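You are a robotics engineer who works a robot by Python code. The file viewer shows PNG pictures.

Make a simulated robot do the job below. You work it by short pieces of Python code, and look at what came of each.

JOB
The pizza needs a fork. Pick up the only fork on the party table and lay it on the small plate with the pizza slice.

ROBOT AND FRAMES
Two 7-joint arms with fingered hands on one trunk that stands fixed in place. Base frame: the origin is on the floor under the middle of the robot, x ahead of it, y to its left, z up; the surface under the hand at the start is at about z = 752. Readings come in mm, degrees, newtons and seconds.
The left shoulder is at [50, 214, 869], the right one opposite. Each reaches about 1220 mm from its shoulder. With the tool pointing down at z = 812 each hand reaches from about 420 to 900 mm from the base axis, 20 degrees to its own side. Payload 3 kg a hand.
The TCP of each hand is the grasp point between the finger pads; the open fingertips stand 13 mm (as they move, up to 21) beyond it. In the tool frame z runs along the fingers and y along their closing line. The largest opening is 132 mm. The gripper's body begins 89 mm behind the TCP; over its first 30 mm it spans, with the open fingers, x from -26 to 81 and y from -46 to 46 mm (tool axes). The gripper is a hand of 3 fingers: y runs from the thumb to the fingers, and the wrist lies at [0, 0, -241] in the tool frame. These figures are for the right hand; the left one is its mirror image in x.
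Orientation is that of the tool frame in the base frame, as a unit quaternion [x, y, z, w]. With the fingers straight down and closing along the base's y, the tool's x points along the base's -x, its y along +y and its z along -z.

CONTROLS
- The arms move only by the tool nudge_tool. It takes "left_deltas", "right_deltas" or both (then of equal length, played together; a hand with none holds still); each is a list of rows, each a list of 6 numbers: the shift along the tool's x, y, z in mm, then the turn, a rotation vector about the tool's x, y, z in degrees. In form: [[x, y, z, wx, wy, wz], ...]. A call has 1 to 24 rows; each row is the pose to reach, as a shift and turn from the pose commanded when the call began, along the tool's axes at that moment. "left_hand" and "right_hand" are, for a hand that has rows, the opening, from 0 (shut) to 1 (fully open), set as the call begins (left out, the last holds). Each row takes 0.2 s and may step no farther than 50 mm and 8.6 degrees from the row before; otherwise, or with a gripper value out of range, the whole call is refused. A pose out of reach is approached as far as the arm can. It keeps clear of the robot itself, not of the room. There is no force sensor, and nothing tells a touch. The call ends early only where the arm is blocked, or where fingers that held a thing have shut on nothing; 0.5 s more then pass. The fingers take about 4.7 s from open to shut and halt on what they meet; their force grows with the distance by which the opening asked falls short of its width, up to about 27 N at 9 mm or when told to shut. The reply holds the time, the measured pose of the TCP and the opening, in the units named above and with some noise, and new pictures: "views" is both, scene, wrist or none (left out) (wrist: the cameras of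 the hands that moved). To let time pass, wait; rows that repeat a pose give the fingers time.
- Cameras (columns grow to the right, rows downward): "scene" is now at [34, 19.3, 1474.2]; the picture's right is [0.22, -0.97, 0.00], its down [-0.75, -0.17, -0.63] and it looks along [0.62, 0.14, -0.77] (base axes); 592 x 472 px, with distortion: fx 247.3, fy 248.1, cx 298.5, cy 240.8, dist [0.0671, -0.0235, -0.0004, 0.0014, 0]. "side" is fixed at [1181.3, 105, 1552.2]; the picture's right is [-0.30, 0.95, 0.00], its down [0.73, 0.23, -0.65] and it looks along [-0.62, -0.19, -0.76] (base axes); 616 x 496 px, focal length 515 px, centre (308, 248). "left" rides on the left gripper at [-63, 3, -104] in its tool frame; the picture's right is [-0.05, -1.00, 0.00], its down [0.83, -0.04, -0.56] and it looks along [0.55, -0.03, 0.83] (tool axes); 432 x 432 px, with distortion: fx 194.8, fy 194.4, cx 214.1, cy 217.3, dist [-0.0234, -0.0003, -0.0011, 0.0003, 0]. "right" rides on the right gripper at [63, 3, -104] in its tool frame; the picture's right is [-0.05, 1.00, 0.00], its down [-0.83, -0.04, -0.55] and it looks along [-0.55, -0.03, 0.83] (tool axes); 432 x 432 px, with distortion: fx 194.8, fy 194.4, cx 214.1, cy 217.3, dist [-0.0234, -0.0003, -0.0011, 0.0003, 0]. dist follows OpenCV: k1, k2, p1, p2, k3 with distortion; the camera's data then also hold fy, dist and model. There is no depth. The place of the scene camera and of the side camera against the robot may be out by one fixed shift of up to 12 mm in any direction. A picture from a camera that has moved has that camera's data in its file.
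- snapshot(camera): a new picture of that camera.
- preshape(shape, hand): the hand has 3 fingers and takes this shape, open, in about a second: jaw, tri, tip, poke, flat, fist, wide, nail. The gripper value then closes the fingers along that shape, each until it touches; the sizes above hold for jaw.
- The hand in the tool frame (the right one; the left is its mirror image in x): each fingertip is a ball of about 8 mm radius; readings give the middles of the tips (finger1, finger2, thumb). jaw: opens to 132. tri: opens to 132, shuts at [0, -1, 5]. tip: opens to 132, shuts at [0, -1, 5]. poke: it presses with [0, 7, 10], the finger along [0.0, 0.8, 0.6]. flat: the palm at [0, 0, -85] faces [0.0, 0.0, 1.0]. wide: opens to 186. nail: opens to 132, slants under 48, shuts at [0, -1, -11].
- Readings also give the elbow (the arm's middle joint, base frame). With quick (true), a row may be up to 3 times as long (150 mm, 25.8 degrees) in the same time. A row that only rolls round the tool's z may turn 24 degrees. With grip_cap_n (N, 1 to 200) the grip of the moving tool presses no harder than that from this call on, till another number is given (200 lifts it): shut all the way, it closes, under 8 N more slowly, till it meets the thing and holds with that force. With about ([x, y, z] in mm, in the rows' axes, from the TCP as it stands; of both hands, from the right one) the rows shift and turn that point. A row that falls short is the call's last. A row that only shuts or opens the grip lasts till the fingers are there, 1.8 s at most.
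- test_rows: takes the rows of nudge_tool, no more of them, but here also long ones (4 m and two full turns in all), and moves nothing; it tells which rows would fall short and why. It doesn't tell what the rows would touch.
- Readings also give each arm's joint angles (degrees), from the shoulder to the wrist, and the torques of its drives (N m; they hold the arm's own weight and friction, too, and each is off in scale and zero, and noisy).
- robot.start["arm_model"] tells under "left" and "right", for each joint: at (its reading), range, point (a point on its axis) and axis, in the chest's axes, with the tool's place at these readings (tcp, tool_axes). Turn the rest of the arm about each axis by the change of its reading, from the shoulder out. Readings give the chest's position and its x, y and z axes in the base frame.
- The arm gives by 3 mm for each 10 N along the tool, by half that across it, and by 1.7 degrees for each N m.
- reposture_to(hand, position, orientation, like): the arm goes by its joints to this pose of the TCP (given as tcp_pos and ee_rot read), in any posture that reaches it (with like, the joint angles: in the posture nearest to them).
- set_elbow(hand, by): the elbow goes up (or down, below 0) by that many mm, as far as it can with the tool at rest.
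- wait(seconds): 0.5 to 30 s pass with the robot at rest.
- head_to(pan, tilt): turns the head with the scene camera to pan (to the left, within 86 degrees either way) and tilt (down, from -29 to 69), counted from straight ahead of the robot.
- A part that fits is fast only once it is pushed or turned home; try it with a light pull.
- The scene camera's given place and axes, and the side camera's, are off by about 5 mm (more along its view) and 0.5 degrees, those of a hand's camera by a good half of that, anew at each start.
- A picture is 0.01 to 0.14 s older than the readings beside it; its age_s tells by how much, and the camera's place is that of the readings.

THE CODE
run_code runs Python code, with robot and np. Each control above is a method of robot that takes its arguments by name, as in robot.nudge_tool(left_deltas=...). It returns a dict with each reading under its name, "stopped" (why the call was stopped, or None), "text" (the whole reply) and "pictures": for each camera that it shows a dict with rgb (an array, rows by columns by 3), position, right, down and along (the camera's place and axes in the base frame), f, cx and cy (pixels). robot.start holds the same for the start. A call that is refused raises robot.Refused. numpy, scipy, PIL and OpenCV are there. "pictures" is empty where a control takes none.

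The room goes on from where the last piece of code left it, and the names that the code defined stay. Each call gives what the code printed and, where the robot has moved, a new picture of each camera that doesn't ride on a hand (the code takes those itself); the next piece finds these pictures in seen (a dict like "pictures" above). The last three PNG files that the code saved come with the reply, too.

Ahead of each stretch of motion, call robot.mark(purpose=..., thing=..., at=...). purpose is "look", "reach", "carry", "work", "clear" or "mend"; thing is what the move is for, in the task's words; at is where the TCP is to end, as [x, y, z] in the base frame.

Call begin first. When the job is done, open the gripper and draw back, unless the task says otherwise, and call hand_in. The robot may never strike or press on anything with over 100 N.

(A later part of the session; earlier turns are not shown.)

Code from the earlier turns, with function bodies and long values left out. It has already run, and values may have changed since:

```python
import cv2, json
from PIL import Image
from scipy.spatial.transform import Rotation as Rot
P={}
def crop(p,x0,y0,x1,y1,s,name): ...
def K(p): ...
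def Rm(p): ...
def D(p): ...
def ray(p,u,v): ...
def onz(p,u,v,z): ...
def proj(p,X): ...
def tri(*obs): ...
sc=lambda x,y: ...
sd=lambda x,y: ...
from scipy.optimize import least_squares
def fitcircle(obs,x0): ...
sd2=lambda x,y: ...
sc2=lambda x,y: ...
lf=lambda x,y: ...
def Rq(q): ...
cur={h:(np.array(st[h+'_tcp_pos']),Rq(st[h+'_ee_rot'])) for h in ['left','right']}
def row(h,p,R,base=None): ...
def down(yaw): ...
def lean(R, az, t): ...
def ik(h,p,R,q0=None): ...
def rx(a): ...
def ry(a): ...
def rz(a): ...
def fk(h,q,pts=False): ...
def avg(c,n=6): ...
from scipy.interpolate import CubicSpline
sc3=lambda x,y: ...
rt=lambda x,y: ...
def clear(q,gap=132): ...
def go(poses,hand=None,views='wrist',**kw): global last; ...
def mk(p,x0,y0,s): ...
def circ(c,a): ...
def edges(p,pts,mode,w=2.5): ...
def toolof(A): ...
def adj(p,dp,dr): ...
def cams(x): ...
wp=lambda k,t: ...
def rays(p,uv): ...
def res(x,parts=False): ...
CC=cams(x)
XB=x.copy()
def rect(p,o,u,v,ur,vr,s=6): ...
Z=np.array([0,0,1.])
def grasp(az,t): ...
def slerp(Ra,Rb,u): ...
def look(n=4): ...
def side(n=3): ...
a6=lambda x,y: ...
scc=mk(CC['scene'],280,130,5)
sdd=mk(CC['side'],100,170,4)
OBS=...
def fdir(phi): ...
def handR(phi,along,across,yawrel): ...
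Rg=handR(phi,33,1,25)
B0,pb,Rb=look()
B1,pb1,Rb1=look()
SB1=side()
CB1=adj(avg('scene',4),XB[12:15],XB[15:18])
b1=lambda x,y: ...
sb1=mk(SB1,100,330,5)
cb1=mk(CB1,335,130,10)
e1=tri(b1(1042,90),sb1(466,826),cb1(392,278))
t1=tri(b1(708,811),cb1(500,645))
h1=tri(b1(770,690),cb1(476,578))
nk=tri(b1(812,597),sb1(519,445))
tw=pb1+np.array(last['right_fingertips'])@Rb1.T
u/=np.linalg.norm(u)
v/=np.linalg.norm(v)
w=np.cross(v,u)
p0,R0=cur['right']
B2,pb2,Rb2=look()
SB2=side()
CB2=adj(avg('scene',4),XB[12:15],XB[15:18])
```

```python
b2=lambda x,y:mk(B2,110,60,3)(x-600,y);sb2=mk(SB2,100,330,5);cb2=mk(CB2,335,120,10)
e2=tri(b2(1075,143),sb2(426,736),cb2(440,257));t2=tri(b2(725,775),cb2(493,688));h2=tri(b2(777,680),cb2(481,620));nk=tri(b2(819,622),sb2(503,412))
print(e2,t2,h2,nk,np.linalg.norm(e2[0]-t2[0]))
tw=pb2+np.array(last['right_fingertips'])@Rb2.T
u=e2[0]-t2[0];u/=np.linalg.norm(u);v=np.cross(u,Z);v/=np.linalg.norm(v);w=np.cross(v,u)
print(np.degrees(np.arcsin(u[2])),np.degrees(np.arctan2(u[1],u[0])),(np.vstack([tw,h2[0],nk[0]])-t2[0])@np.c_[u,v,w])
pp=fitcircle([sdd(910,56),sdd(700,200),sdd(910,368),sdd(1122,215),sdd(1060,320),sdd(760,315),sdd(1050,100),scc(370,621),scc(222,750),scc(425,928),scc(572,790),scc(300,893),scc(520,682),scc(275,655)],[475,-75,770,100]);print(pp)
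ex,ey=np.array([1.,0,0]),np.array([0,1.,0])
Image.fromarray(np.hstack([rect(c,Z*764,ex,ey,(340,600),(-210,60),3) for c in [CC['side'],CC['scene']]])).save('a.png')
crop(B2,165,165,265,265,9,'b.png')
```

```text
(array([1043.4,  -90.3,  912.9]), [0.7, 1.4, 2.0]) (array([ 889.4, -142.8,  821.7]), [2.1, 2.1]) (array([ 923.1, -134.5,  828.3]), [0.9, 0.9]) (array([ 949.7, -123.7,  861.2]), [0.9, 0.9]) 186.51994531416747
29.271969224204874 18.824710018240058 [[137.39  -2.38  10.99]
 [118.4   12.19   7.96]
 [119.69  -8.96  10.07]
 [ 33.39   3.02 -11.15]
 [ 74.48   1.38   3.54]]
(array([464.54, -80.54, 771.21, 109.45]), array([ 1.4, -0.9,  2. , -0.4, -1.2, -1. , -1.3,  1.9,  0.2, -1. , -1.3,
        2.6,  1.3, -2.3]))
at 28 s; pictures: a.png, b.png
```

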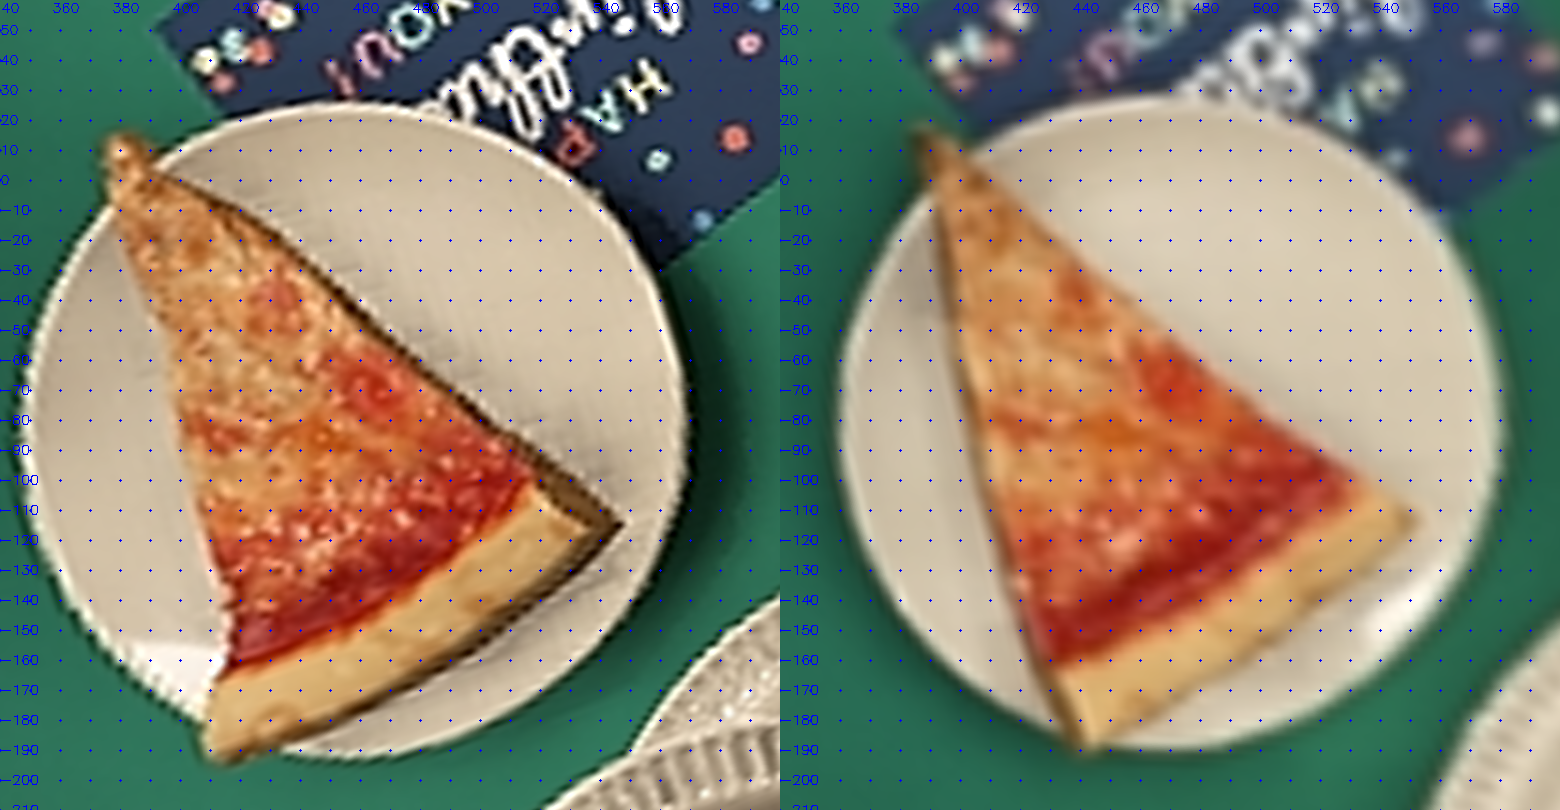

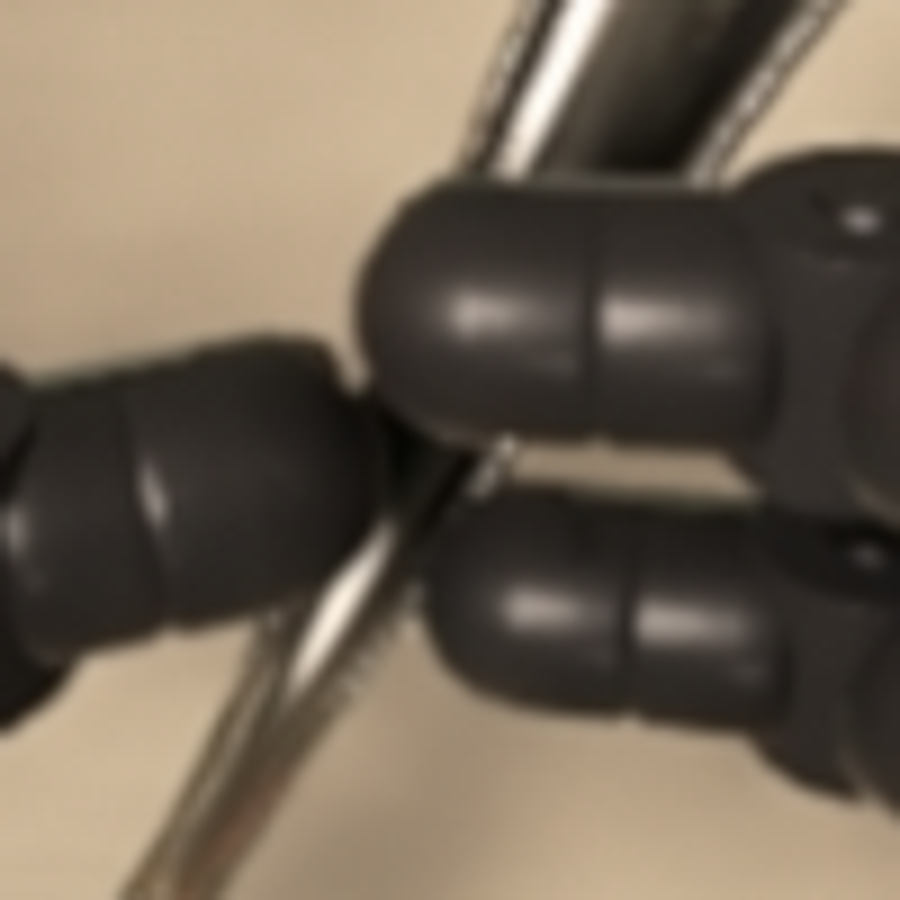

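```python
tT=Rb2.T@(t2[0]-pb2);eT=Rb2.T@(e2[0]-pb2);gT=Rb2.T@(t2[0]+u*119+v*1.2+w*1.7-pb2);print(tT,eT,gT)
p0,R0=cur['right'];pf,pn=fdir(-37.6);PC=np.array([464.5,-80.5,0])
Gf=PC-pn*45+pf*27+Z*773
def Rc(a,b): return rz(-56.4*a)@Rot.from_rotvec(-v*np.radians(19*b)).as_matrix()@R0
RF=Rc(1,1);PF=Gf-RF@gT;print(PF,RF[2],PF+RF@tT,PF+RF@eT)
W=np.array([p0,[975,-112,945],[905,-120,1000],[790,-122,1012],[660,-100,990],[555,-72,915],PF+Z*50]);s=np.r_[0,np.cumsum(np.linalg.norm(np.diff(W,axis=0),axis=1))];print(s[-1]);s/=s[-1]
cs=CubicSpline(s,W,bc_type='natural')
sp=np.minimum(1,np.minimum(np.arange(1,25)/5,np.arange(24,0,-1)/5));us=np.cumsum(sp)/sp.sum()
sm=lambda x:(lambda y:y*y*(3-2*y))(np.clip(x,0,1))
carry=[(cs(a),Rc(sm((a-.1)/.9),sm((a-.15)/.7))) for a in us]
q=np.array(last['right_joint angles'])
for p,R in carry+[(PF,RF)]:
    q,e=ik('right',p,R,q);cl=clear(q,40);F=np.linspace(p+R@tT,p+R@eT,20);fc={k:int(np.linalg.norm(F-o_,axis=1).min()-r_-12) for k,(o_,r_) in OBS.items()}
    print(p.round(),q.round(),round(e,1),min(cl.items(),key=lambda x:x[1]),min(fc.items(),key=lambda x:x[1]),F[0].round())
print(robot.test_rows(right_deltas=[row('right',*x) for x in carry])['text'])
```

```text
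[-108.41  -63.35  -10.15] [52.21 30.7   1.83] [-6.41 -2.3  -4.24]
[520.15 -64.81 770.55] [ 0.23  0.09 -0.97] [421.66  11.04 750.13] [ 566.9  -101.17  783.36]
637.1231705823634
[ 992. -107.  889.] [-9. 29.  5. -2. 12. 24. 40.] 0.0 ('strawB', 37) ('strawB', 93) [ 887. -142.  829.]
[ 990. -108.  902.] [-9. 28.  5. -2. 12. 24. 40.] 0.0 ('strawB', 33) ('strawB', 85) [ 885. -144.  842.]
[ 985. -110.  920.] [-10.  27.   5.  -1.  11.  25.  40.] 0.0 ('strawB', 28) ('strawB', 75) [ 880. -145.  861.]
[ 976. -112.  944.] [-10.  25.   5.   0.  11.  24.  39.] 0.0 ('strawB', 30) ('strawB', 65) [ 871. -148.  884.]
[ 957. -115.  968.] [-10.  23.   5.   4.   9.  22.  39.] 0.0 ('strawB', 35) ('strawB', 59) [ 851. -150.  909.]
[ 930. -118.  988.] [-10.  20.   5.   7.   7.  20.  41.] 0.0 ('strawB', 40) ('strawB', 62) [ 824. -150.  929.]
[ 901. -120. 1002.] [-9. 18.  4. 10.  5. 19. 44.] 0.0 ('strawA', 53) ('cup2', 68) [ 792. -149.  944.]
[ 870. -122. 1009.] [-8. 16.  3. 12.  4. 18. 49.] 0.0 ('strawA', 66) ('cup2', 48) [ 759. -145.  954.]
[ 838. -123. 1013.] [-7. 14.  1. 15.  3. 17. 55.] 0.0 ('strawA', 84) ('cup2', 35) [ 724. -139.  960.]
[ 806. -123. 1013.] [-5. 12. -1. 16.  3. 16. 60.] 0.0 ('shake', 79) ('cup2', 37) [ 690. -131.  964.]
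[ 774. -121. 1011.] [-5. 11. -3. 18.  4. 16. 66.] 0.0 ('shake', 78) ('cup2', 53) [ 656. -120.  966.]
[ 742. -117. 1008.] [-4. 10. -4. 19.  5. 16. 72.] 0.0 ('cup2', 75) ('cup2', 68) [ 623. -107.  968.]
[ 711. -111. 1004.] [-5.  9. -6. 20.  7. 17. 78.] 0.0 ('cup2', 61) ('cup2', 77) [592. -92. 967.]
[ 681. -105.  997.] [-5.  8. -8. 22.  9. 17. 83.] 0.0 ('cup2', 55) ('cup2', 80) [563. -75. 964.]
[651. -98. 986.] [-6.  7. -9. 23. 11. 17. 88.] 0.0 ('cup2', 56) ('cup2', 75) [534. -58. 958.]
[622. -90. 973.] [ -8.   7. -10.  24.  14.  16.  92.] 0.0 ('cup2', 66) ('cup2', 67) [508. -42. 948.]
[595. -83. 956.] [-10.   6. -11.  25.  16.  16.  96.] 0.0 ('cup2', 80) ('cup2', 66) [484. -27. 933.]
[571. -76. 935.] [-12.   6. -12.  27.  19.  15. 100.] 0.0 ('cup2', 97) ('cup2', 72) [464. -13. 914.]
[552. -71. 911.] [-14.   6. -13.  28.  21.  13. 102.] 0.0 ('cup2', 114) ('cup2', 81) [448.  -3. 890.]
[539. -68. 883.] [-16.   6. -13.  29.  23.  12. 105.] 0.0 ('cup2', 128) ('cup2', 92) [438.   4. 862.]
[530. -66. 858.] [-18.   7. -13.  30.  24.  10. 106.] 0.0 ('cup2', 134) ('cup2', 103) [431.   8. 838.]
[525. -66. 840.] [-19.   8. -13.  31.  25.   9. 107.] 0.0 ('cup2', 132) ('cup2', 113) [426.  10. 819.]
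[522. -65. 827.] [-20.   8. -12.  31.  25.   8. 107.] 0.0 ('cup2', 132) ('cup2', 121) [423.  11. 806.]
[520. -65. 821.] [-20.   8. -12.  31.  25.   8. 107.] 0.0 ('cup2', 132) ('cup2', 125) [422.  11. 800.]
[520. -65. 771.] [-21.  10. -11.  32.  26.   5. 107.] 0.0 ('cup2', 130) ('cup2', 151) [422.  11. 750.]
every row is in reach
right fingertips at the last pose, as now bent (base frame): [[529.0, -69.0, 835.0], [505.0, -69.0, 828.0], [519.0, -52.0, 831.0]]
at 28 s; pictures: scene, side
```

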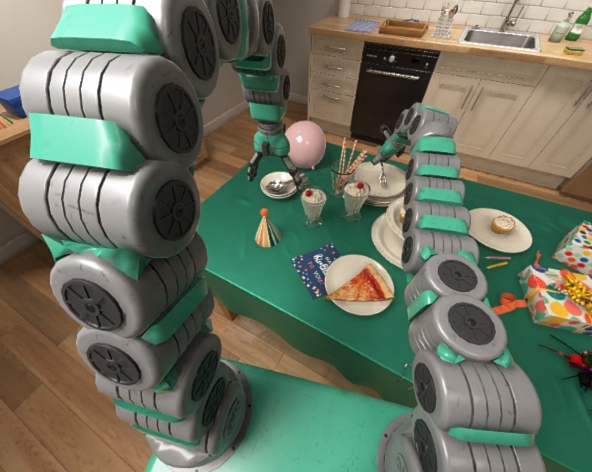

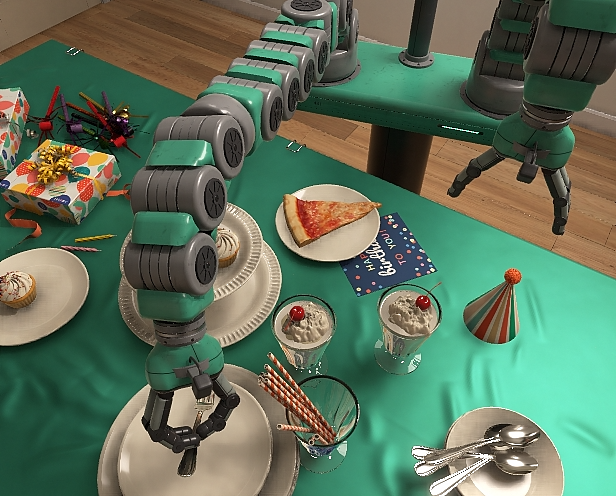

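```python
robot.mark(purpose='carry',thing='fork',at=PF.tolist())
r=go(carry)
B3,pb3,Rb3=look();SB3=side();CB3=adj(avg('scene',3),XB[12:15],XB[15:18])
crop(B3,40,40,400,400,3,'a.png');crop(SB3,260,130,420,290,6,'b.png')
Image.fromarray(np.vstack([rect(c,PC+Z*769,pf,-pn,(-140,140),(-30,120),4) for c in [B3,CC['side']]])).save('c.png')
print(proj(B3,[pb3+Rb3@tT,pb3+Rb3@eT]))
```

```text
stopped None
clock: 32.7
right_tcp_pos: [519.0, -64.9, 821.5]
right_ee_rot: [0.99, -0.06, 0.112, 0.054]
right_finger_gap: 0.0
right_shape: nail
right_fingertips: [[12.0, 3.2, -12.0], [-12.0, 6.9, -10.9], [-0.2, -10.7, -10.6]]
right_joint angles: [-20.6, 8.1, -11.5, 31.1, 21.2, 7.9, 109.7]
right_joint torques: [0.12, -15.19, 1.3, -3.15, -0.1, 0.17, 0.28]
right_elbow: [325.1, -24.8, 1305.7]
right joints allow a turn about the tool's z of: [90.0, -340.0]
err [-1.15 -0.09  0.95] [-0.15  0.14 -0.29] {'stand': 195, 'strawA': 300, 'strawB': 327, 'strawM': 307, 'strawC': 392, 'shake': 160, 'cup': 236, 'cup2': 132}
[[149.65 316.41]
 [268.81 108.55]]
at 33 s; pictures: scene, side, a.png, b.png, c.png
```

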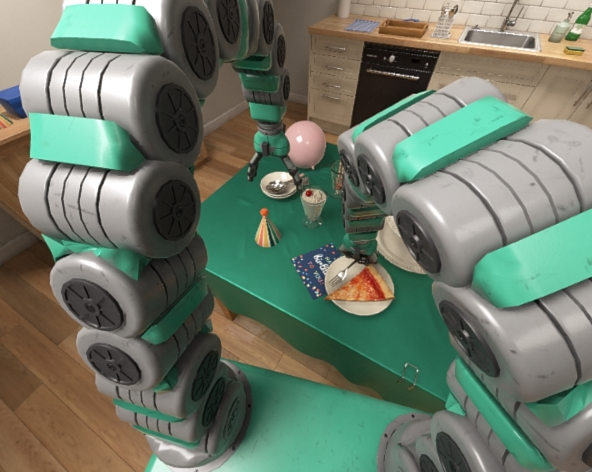

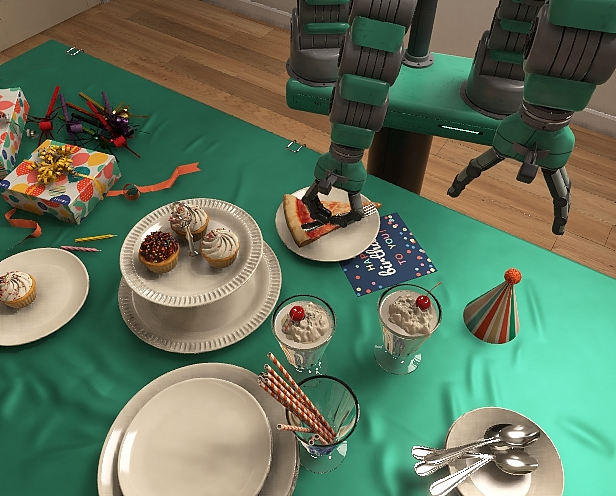

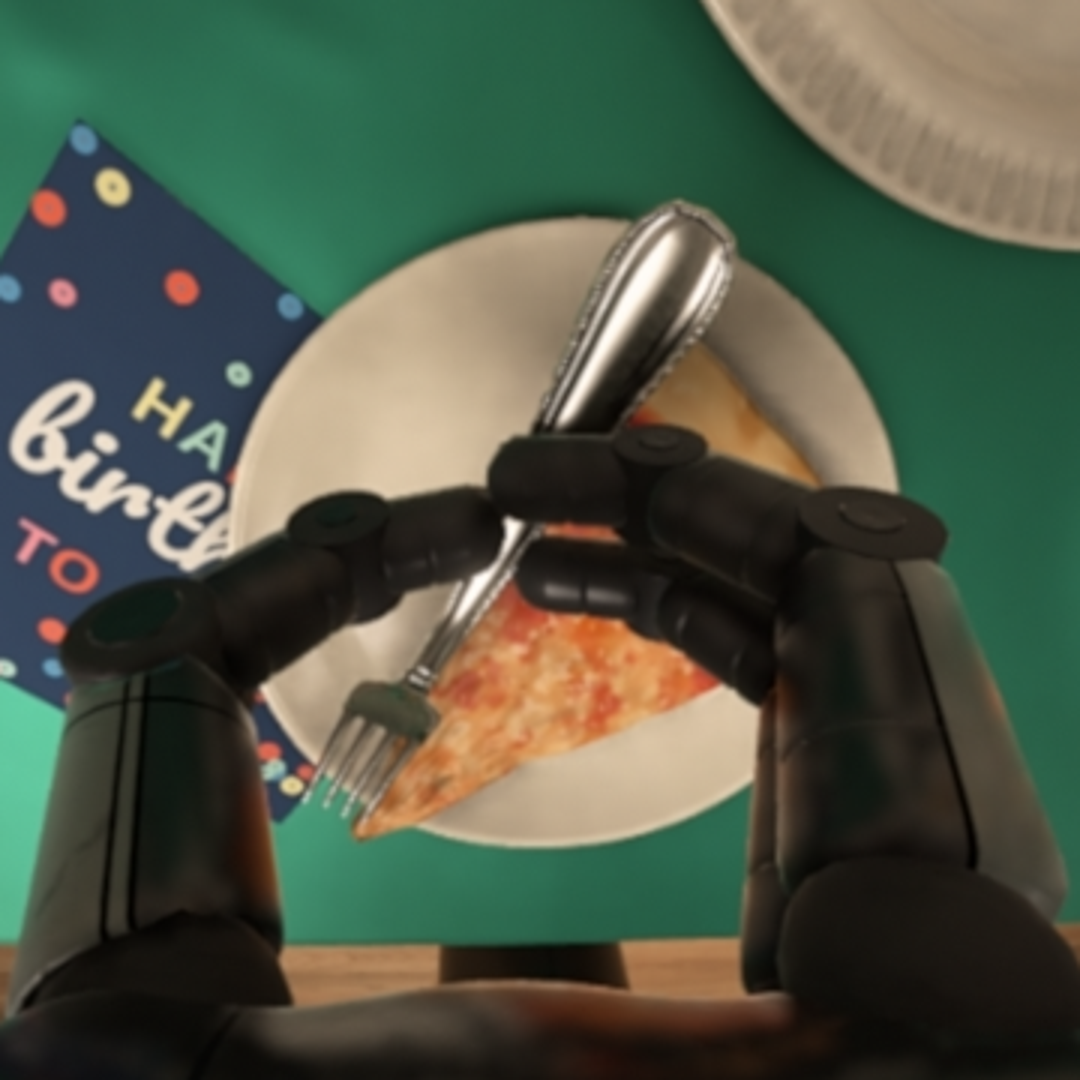

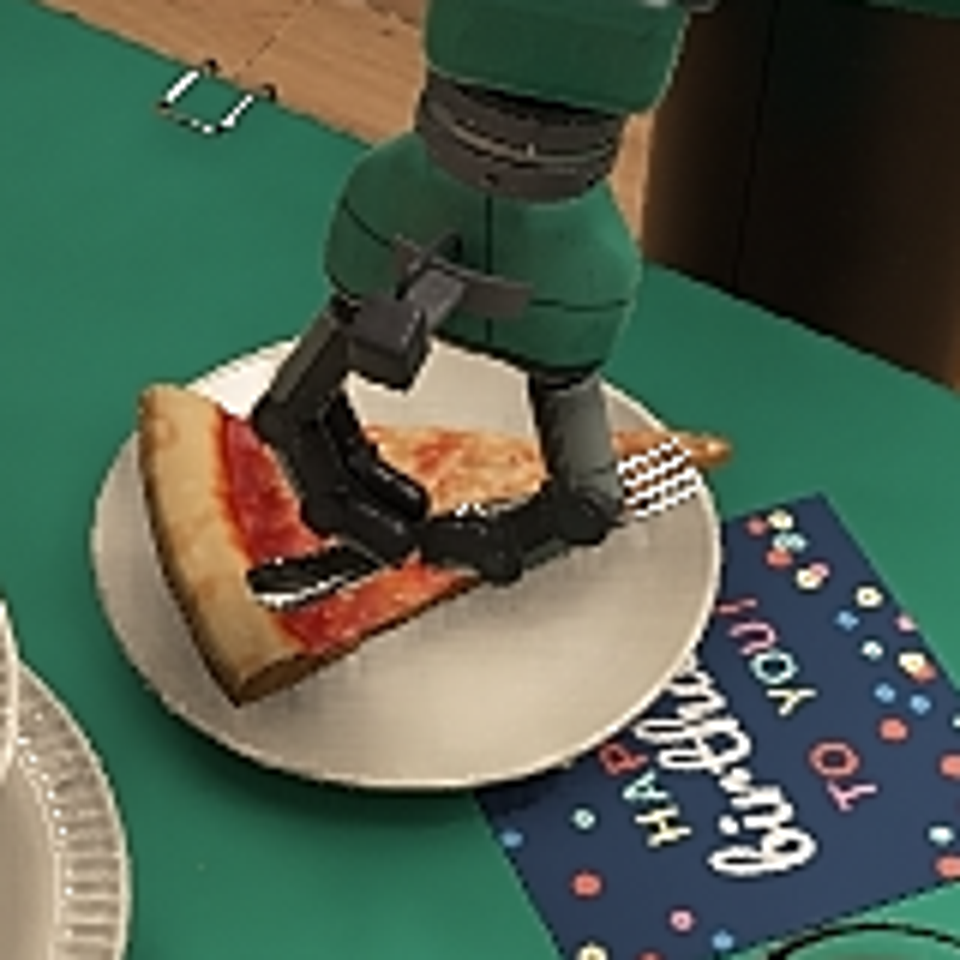

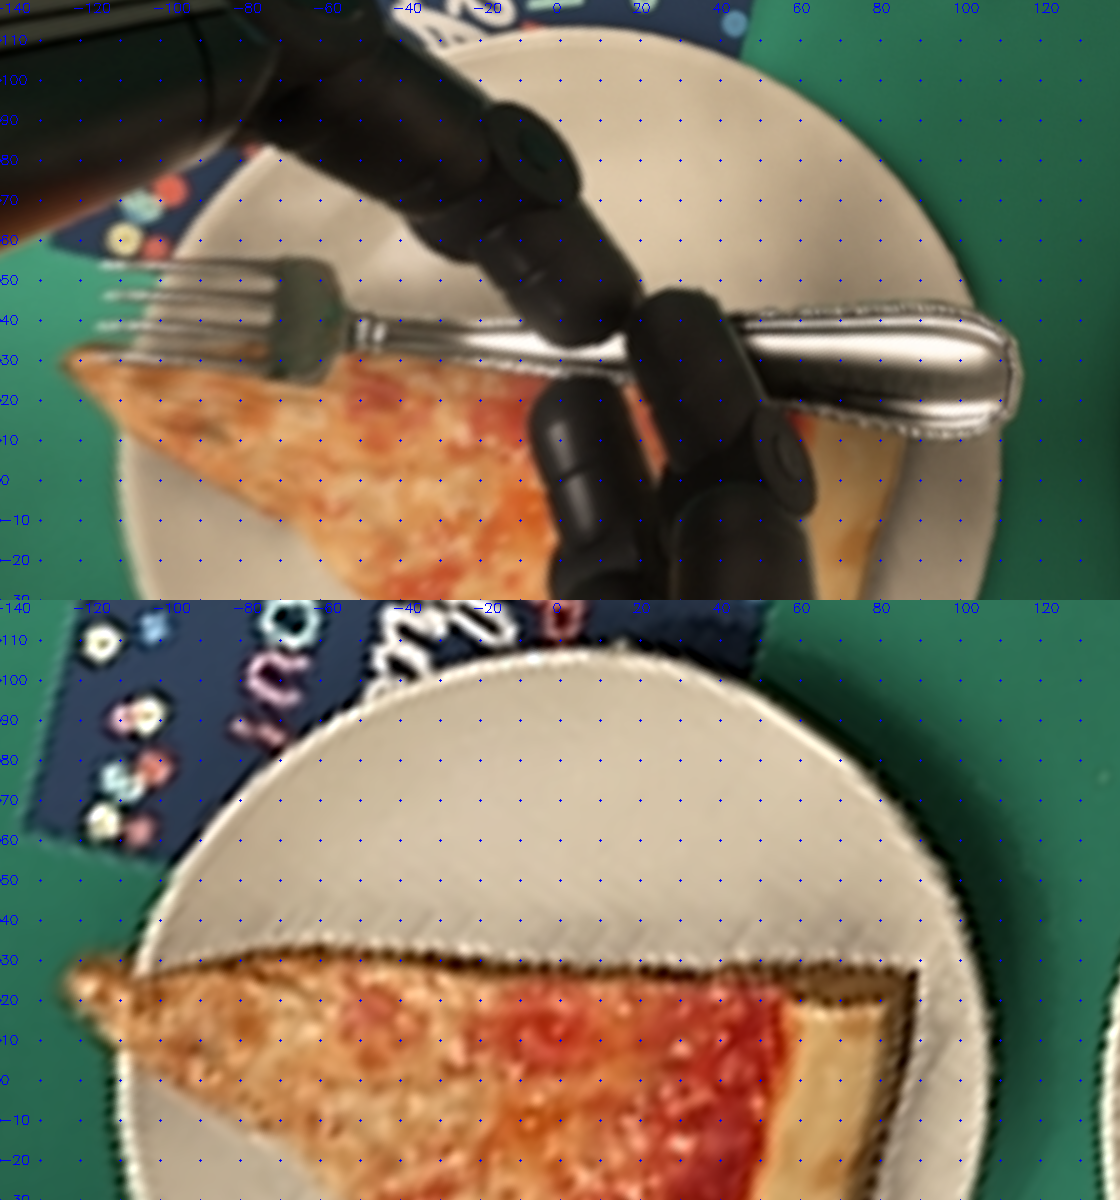

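```python
b3=mk(B3,40,40,3);sb3=mk(SB3,260,130,6)
e3=tri(b3(712,210),sb3(250,590));t3=tri(b3(334,812),sb3(692,462));print(e3,t3,np.linalg.norm(e3[0]-t3[0]))
Mp=np.c_[pf,-pn,Z]
print((np.array([e3[0],t3[0],pb3+Rb3@eT,pb3+Rb3@tT,pb3+Rb3@gT])-PC)@Mp)
print((pb3+np.array(last['right_fingertips'])@Rb3.T-PC)@Mp)
ob=[b3(580,217),b3(400,268),b3(280,360),b3(231,510),b3(570,848),b3(700,815),b3(898,485),b3(800,303),b3(280,725)]
for z in [766,768,770,772]:
    X=np.array([onz(*o_,z) for o_ in ob]);rr=least_squares(lambda x:np.hypot(*(X[:,:2]-x[:2]).T)-x[2],[465,-80,108]);print(z,rr.x,(np.r_[rr.x[:2],0]-PC)@Mp,rr.fun.std().round(2))
print('card',tri(b3(80,120),sdd(1030,507)))
```

```text
(array([ 565.7, -102.3,  842.7]), [0.7, 0.7]) (array([425.3,   8.6, 798. ]), [0.7, 0.7]) 184.41545488380308
[[ 93.48  44.47 842.7 ]
 [-85.42  46.68 798.  ]
 [ 94.08  46.8  834.41]
 [-89.3   45.99 800.33]
 [ 27.39  45.31 823.75]]
[[ 43.54  49.62 836.  ]
 [ 25.71  34.31 829.79]
 [ 26.81  55.46 830.53]]
766 [464.71 -78.27 112.5 ] [-1.2  1.9  0. ] 1.15
768 [465.79 -78.09 111.2 ] [-0.45  2.69  0.  ] 1.14
770 [466.87 -77.91 109.89] [0.3  3.49 0.  ] 1.13
772 [467.95 -77.74 108.58] [1.04 4.29 0.  ] 1.11
card (array([622.8,  24.3, 756.4]), [0.7, 0.7])
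at 33 s; pictures: none, as the robot has not moved
```

```python
p0,R0=cur['right'];c0=p0+R0@gT;c1=c0-pn*4+pf*1.5-Z*48.5
R1_=rz(-1)@Rot.from_rotvec(-pn*np.radians(4)).as_matrix()@R0
robot.mark(purpose='carry',thing='fork',at=(c1-R1_@gT).tolist())
ps=[]
for a in [.12,.32,.5,.66,.8,.9,.97,1]:
    b=min(1,a*2);R=slerp(R0,R1_,b);ps.append((c0+(c1-c0)*[b,b,a]-R@gT,R))
r=go(ps)
B4,pb4,Rb4=look();SB4=side()
print((pb4+np.array(last['right_fingertips'])@Rb4.T-PC)@Mp)
crop(B4,40,40,400,400,3,'a.png');crop(SB4,260,130,420,290,6,'b.png')
Image.fromarray(np.vstack([rect(c,PC+Z*772,pf,-pn,(-140,140),(-30,120),4) for c in [B4,SB4]])).save('c.png')
```

```text
stopped None
clock: 34.6
right_tcp_pos: [525.1, -62.9, 771.7]
right_ee_rot: [0.993, -0.073, 0.084, 0.033]
right_finger_gap: 0.0
right_shape: nail
right_fingertips: [[11.9, 3.8, -10.9], [-12.2, 6.5, -9.7], [0.1, -11.1, -12.4]]
right_joint angles: [-18.8, 10.4, -9.1, 30.7, 21.3, 6.6, 108.0]
right_joint torques: [0.81, -16.18, 0.99, -3.03, -0.14, 0.01, 0.29]
right_elbow: [370.5, -34.2, 1275.0]
right joints allow a turn about the tool's z of: [90.0, -340.0]
err [ 1.53 -0.34  0.17] [0.09 0.22 0.13] {'stand': 195, 'strawA': 296, 'strawB': 322, 'strawM': 298, 'strawC': 388, 'shake': 142, 'cup': 224, 'cup2': 120}
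[[ 47.16  52.47 784.06]
 [ 27.99  38.47 778.94]
 [ 29.58  59.72 782.74]]
at 35 s; pictures: scene, side, a.png, b.png, c.png
```

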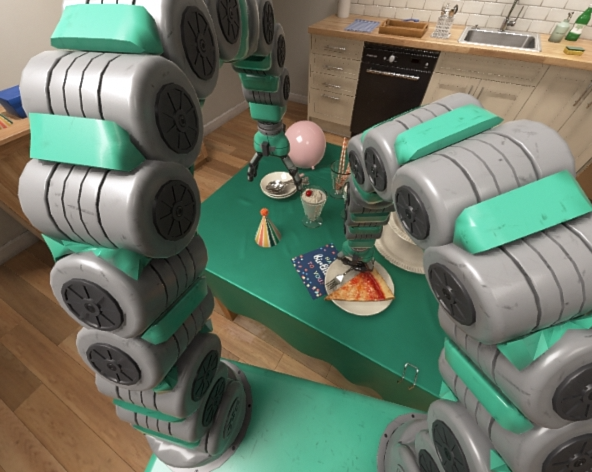

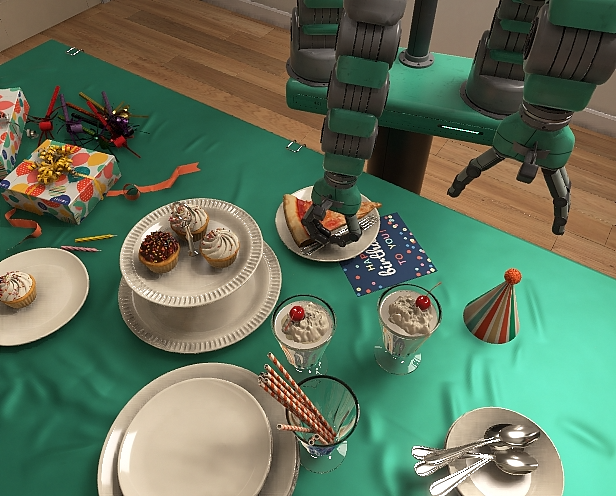

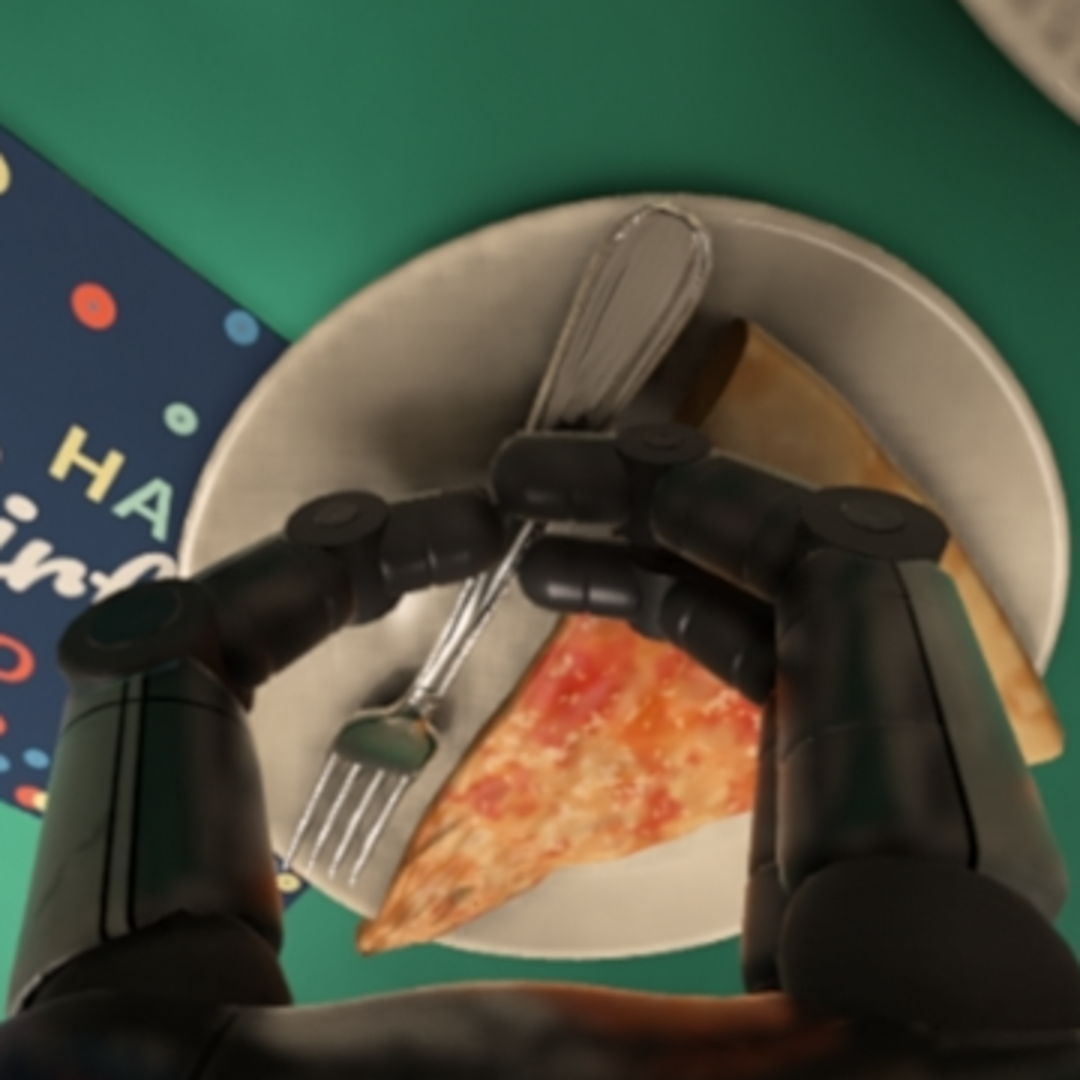

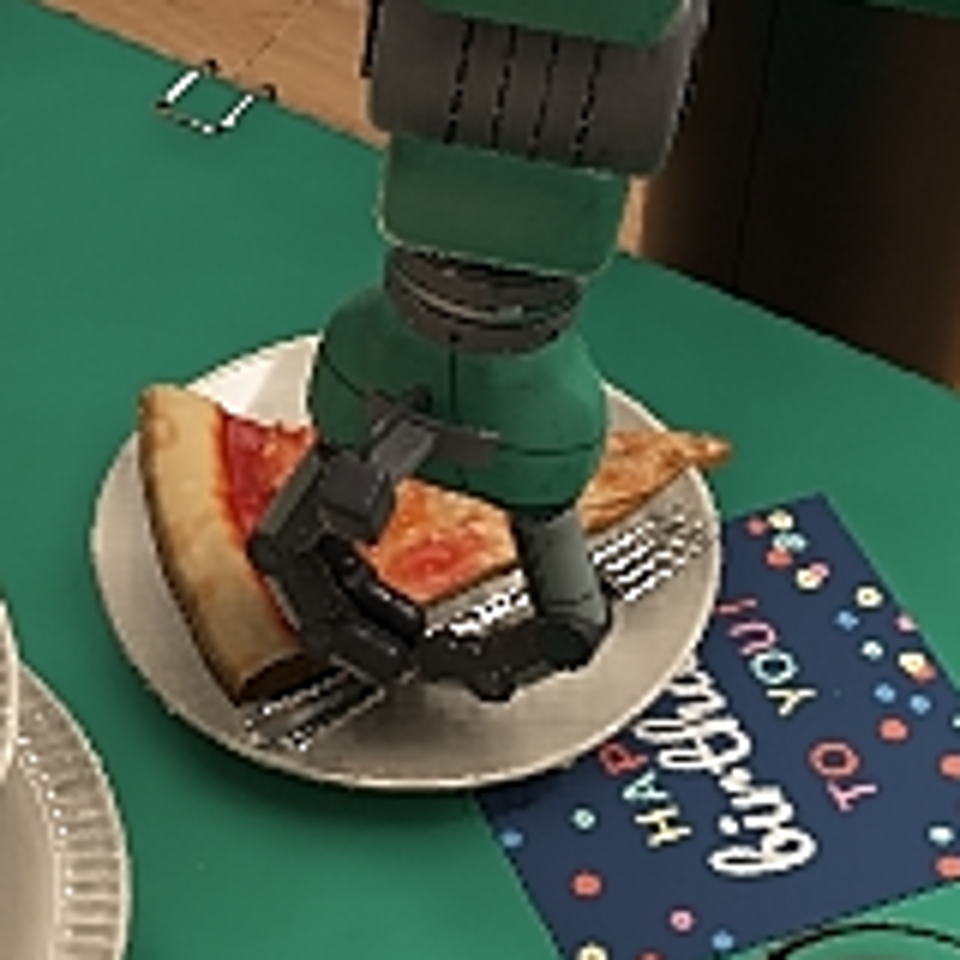

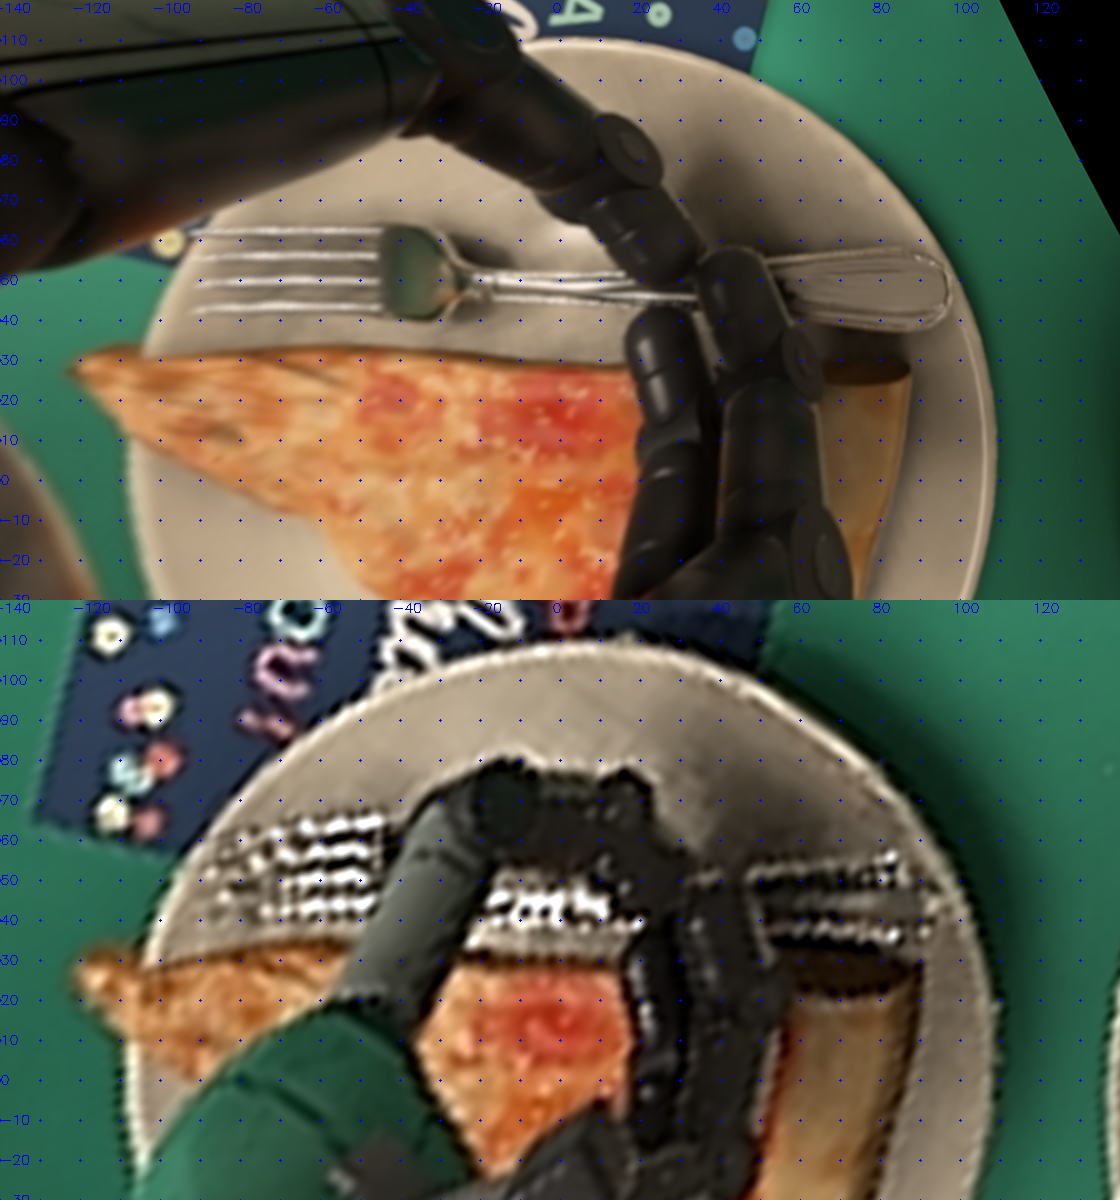

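```python
p0,R0=cur['right'];pe=p0+np.array([0,-15,200])
robot.mark(purpose='clear',thing='fork',at=pe.tolist())
r=go([(p0+Z*h,R0) for h in [0,4,14,30,50]],hand=0.17,views='none')
p1=cur['right'][0]
r=go([(p1+(pe-p1)*a,R0) for a in [.12,.3,.5,.7,.86,.96,1]],hand=1,grip_cap_n=200,views='none')
B5,pb5,Rb5=look();SB5=side();CB5=adj(avg('scene',3),XB[12:15],XB[15:18])
crop(B5,60,60,380,380,3,'a.png');crop(CB5,280,220,420,340,6,'b.png')
Image.fromarray(np.hstack([P['side']['rgb'],SB5['rgb']])).resize((1848,744),Image.BICUBIC).save('c.png')
```

```text
stopped None
clock: 37.1
right_tcp_pos: [523.5, -63.0, 822.4]
right_ee_rot: [0.993, -0.073, 0.085, 0.033]
right_finger_gap: 22.2
right_shape: nail
right_fingertips: [[12.1, 19.2, -11.3], [-12.1, 18.9, -10.8], [0.3, -21.0, -12.0]]
right_joint angles: [-18.2, 8.4, -10.1, 30.3, 21.6, 9.2, 107.8]
right_joint torques: [0.77, -14.74, 1.22, -2.31, -0.19, 0.03, 0.31]
right_elbow: [341.2, -41.1, 1312.6]
right joints allow a turn about the tool's z of: [90.0, -340.0]
err [-0.07 -0.44  0.87] [0.09 0.33 0.13] {'stand': 186, 'strawA': 292, 'strawB': 319, 'strawM': 300, 'strawC': 385, 'shake': 152, 'cup': 226, 'cup2': 123}
stopped None
clock: 38.9
right_tcp_pos: [523.8, -77.7, 969.7]
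right_ee_rot: [0.993, -0.073, 0.085, 0.033]
right_finger_gap: 131.1
right_shape: nail
right_fingertips: [[11.5, 74.7, 4.8], [-12.1, 73.8, 5.7], [0.2, -76.3, 4.6]]
right_joint angles: [-13.1, 4.0, -10.9, 27.1, 17.8, 17.5, 107.6]
right_joint torques: [0.26, -12.43, 1.95, -4.55, -0.13, -0.03, 0.37]
right_elbow: [275.1, -70.8, 1396.4]
right joints allow a turn about the tool's z of: [80.0, -320.0]
err [ 0.23 -0.14 -1.83] [0.09 0.33 0.13] {'stand': 170, 'strawA': 318, 'strawB': 343, 'strawM': 337, 'strawC': 404, 'shake': 199, 'cup': 220, 'cup2': 135}
at 39 s; pictures: scene, side, a.png, b.png, c.png
```

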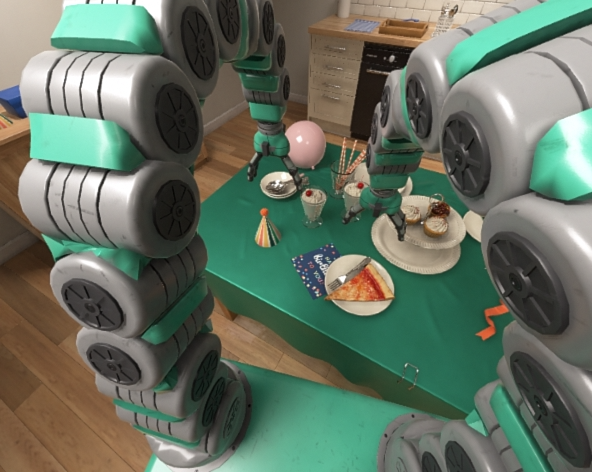

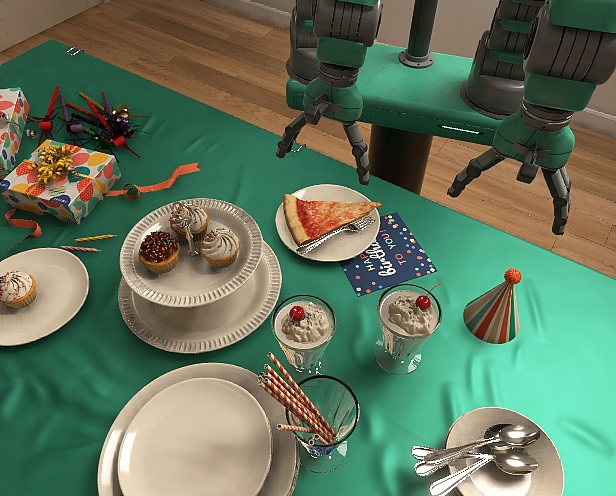

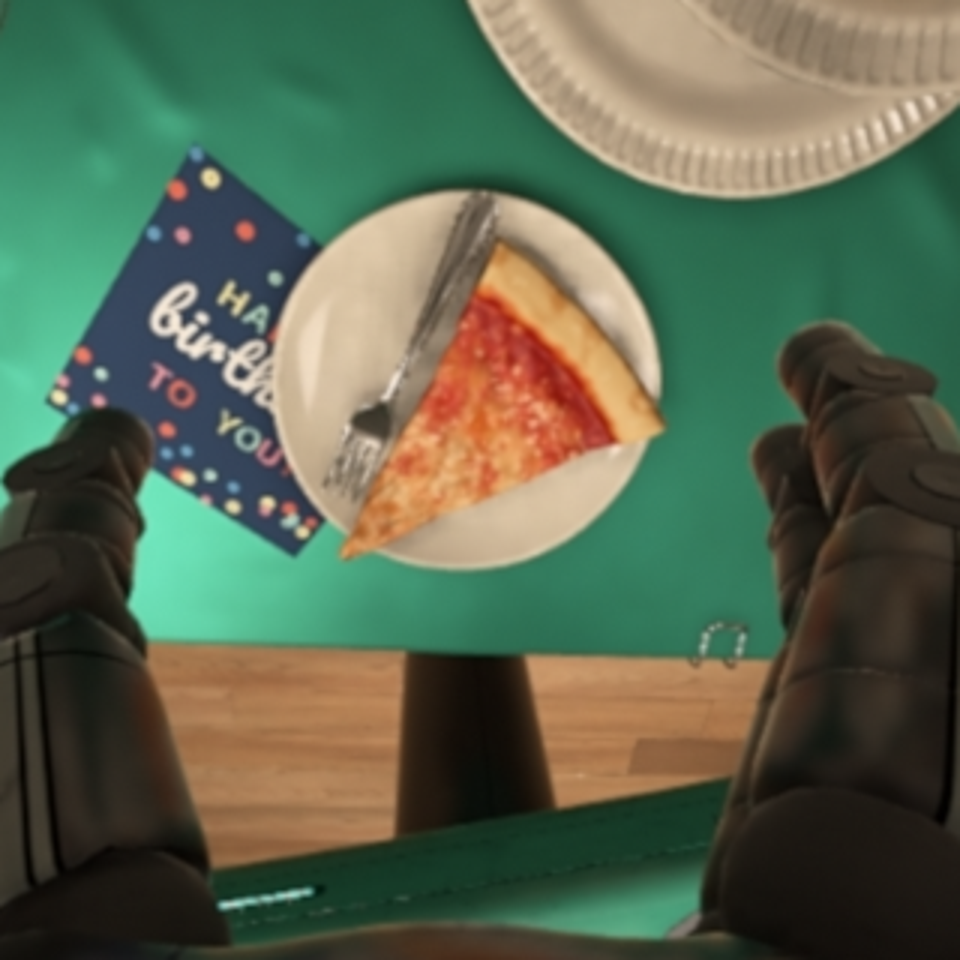

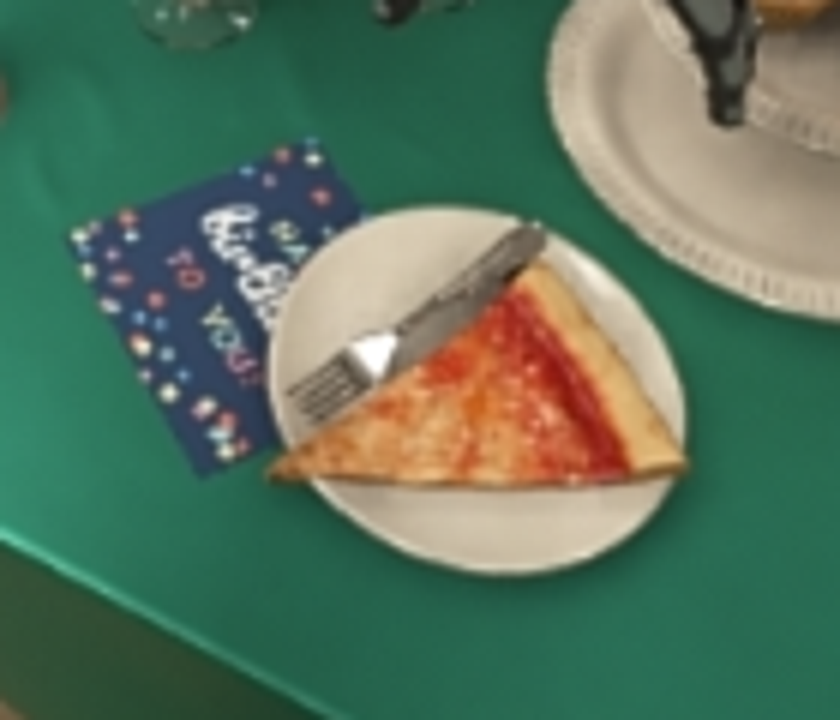

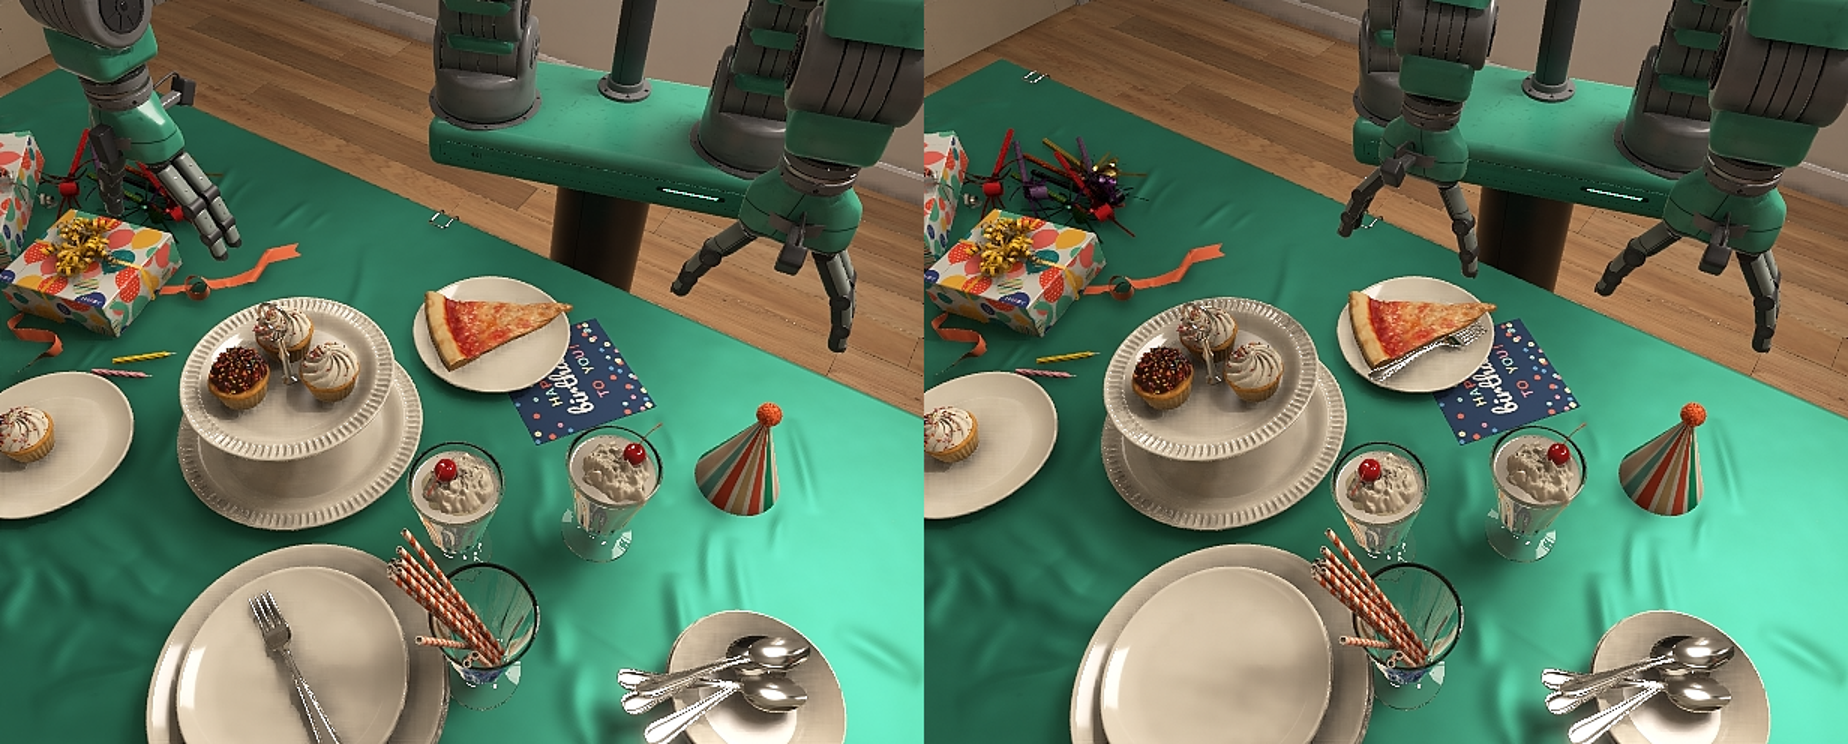

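Request:
hand_in()

```text
Handed in.
```

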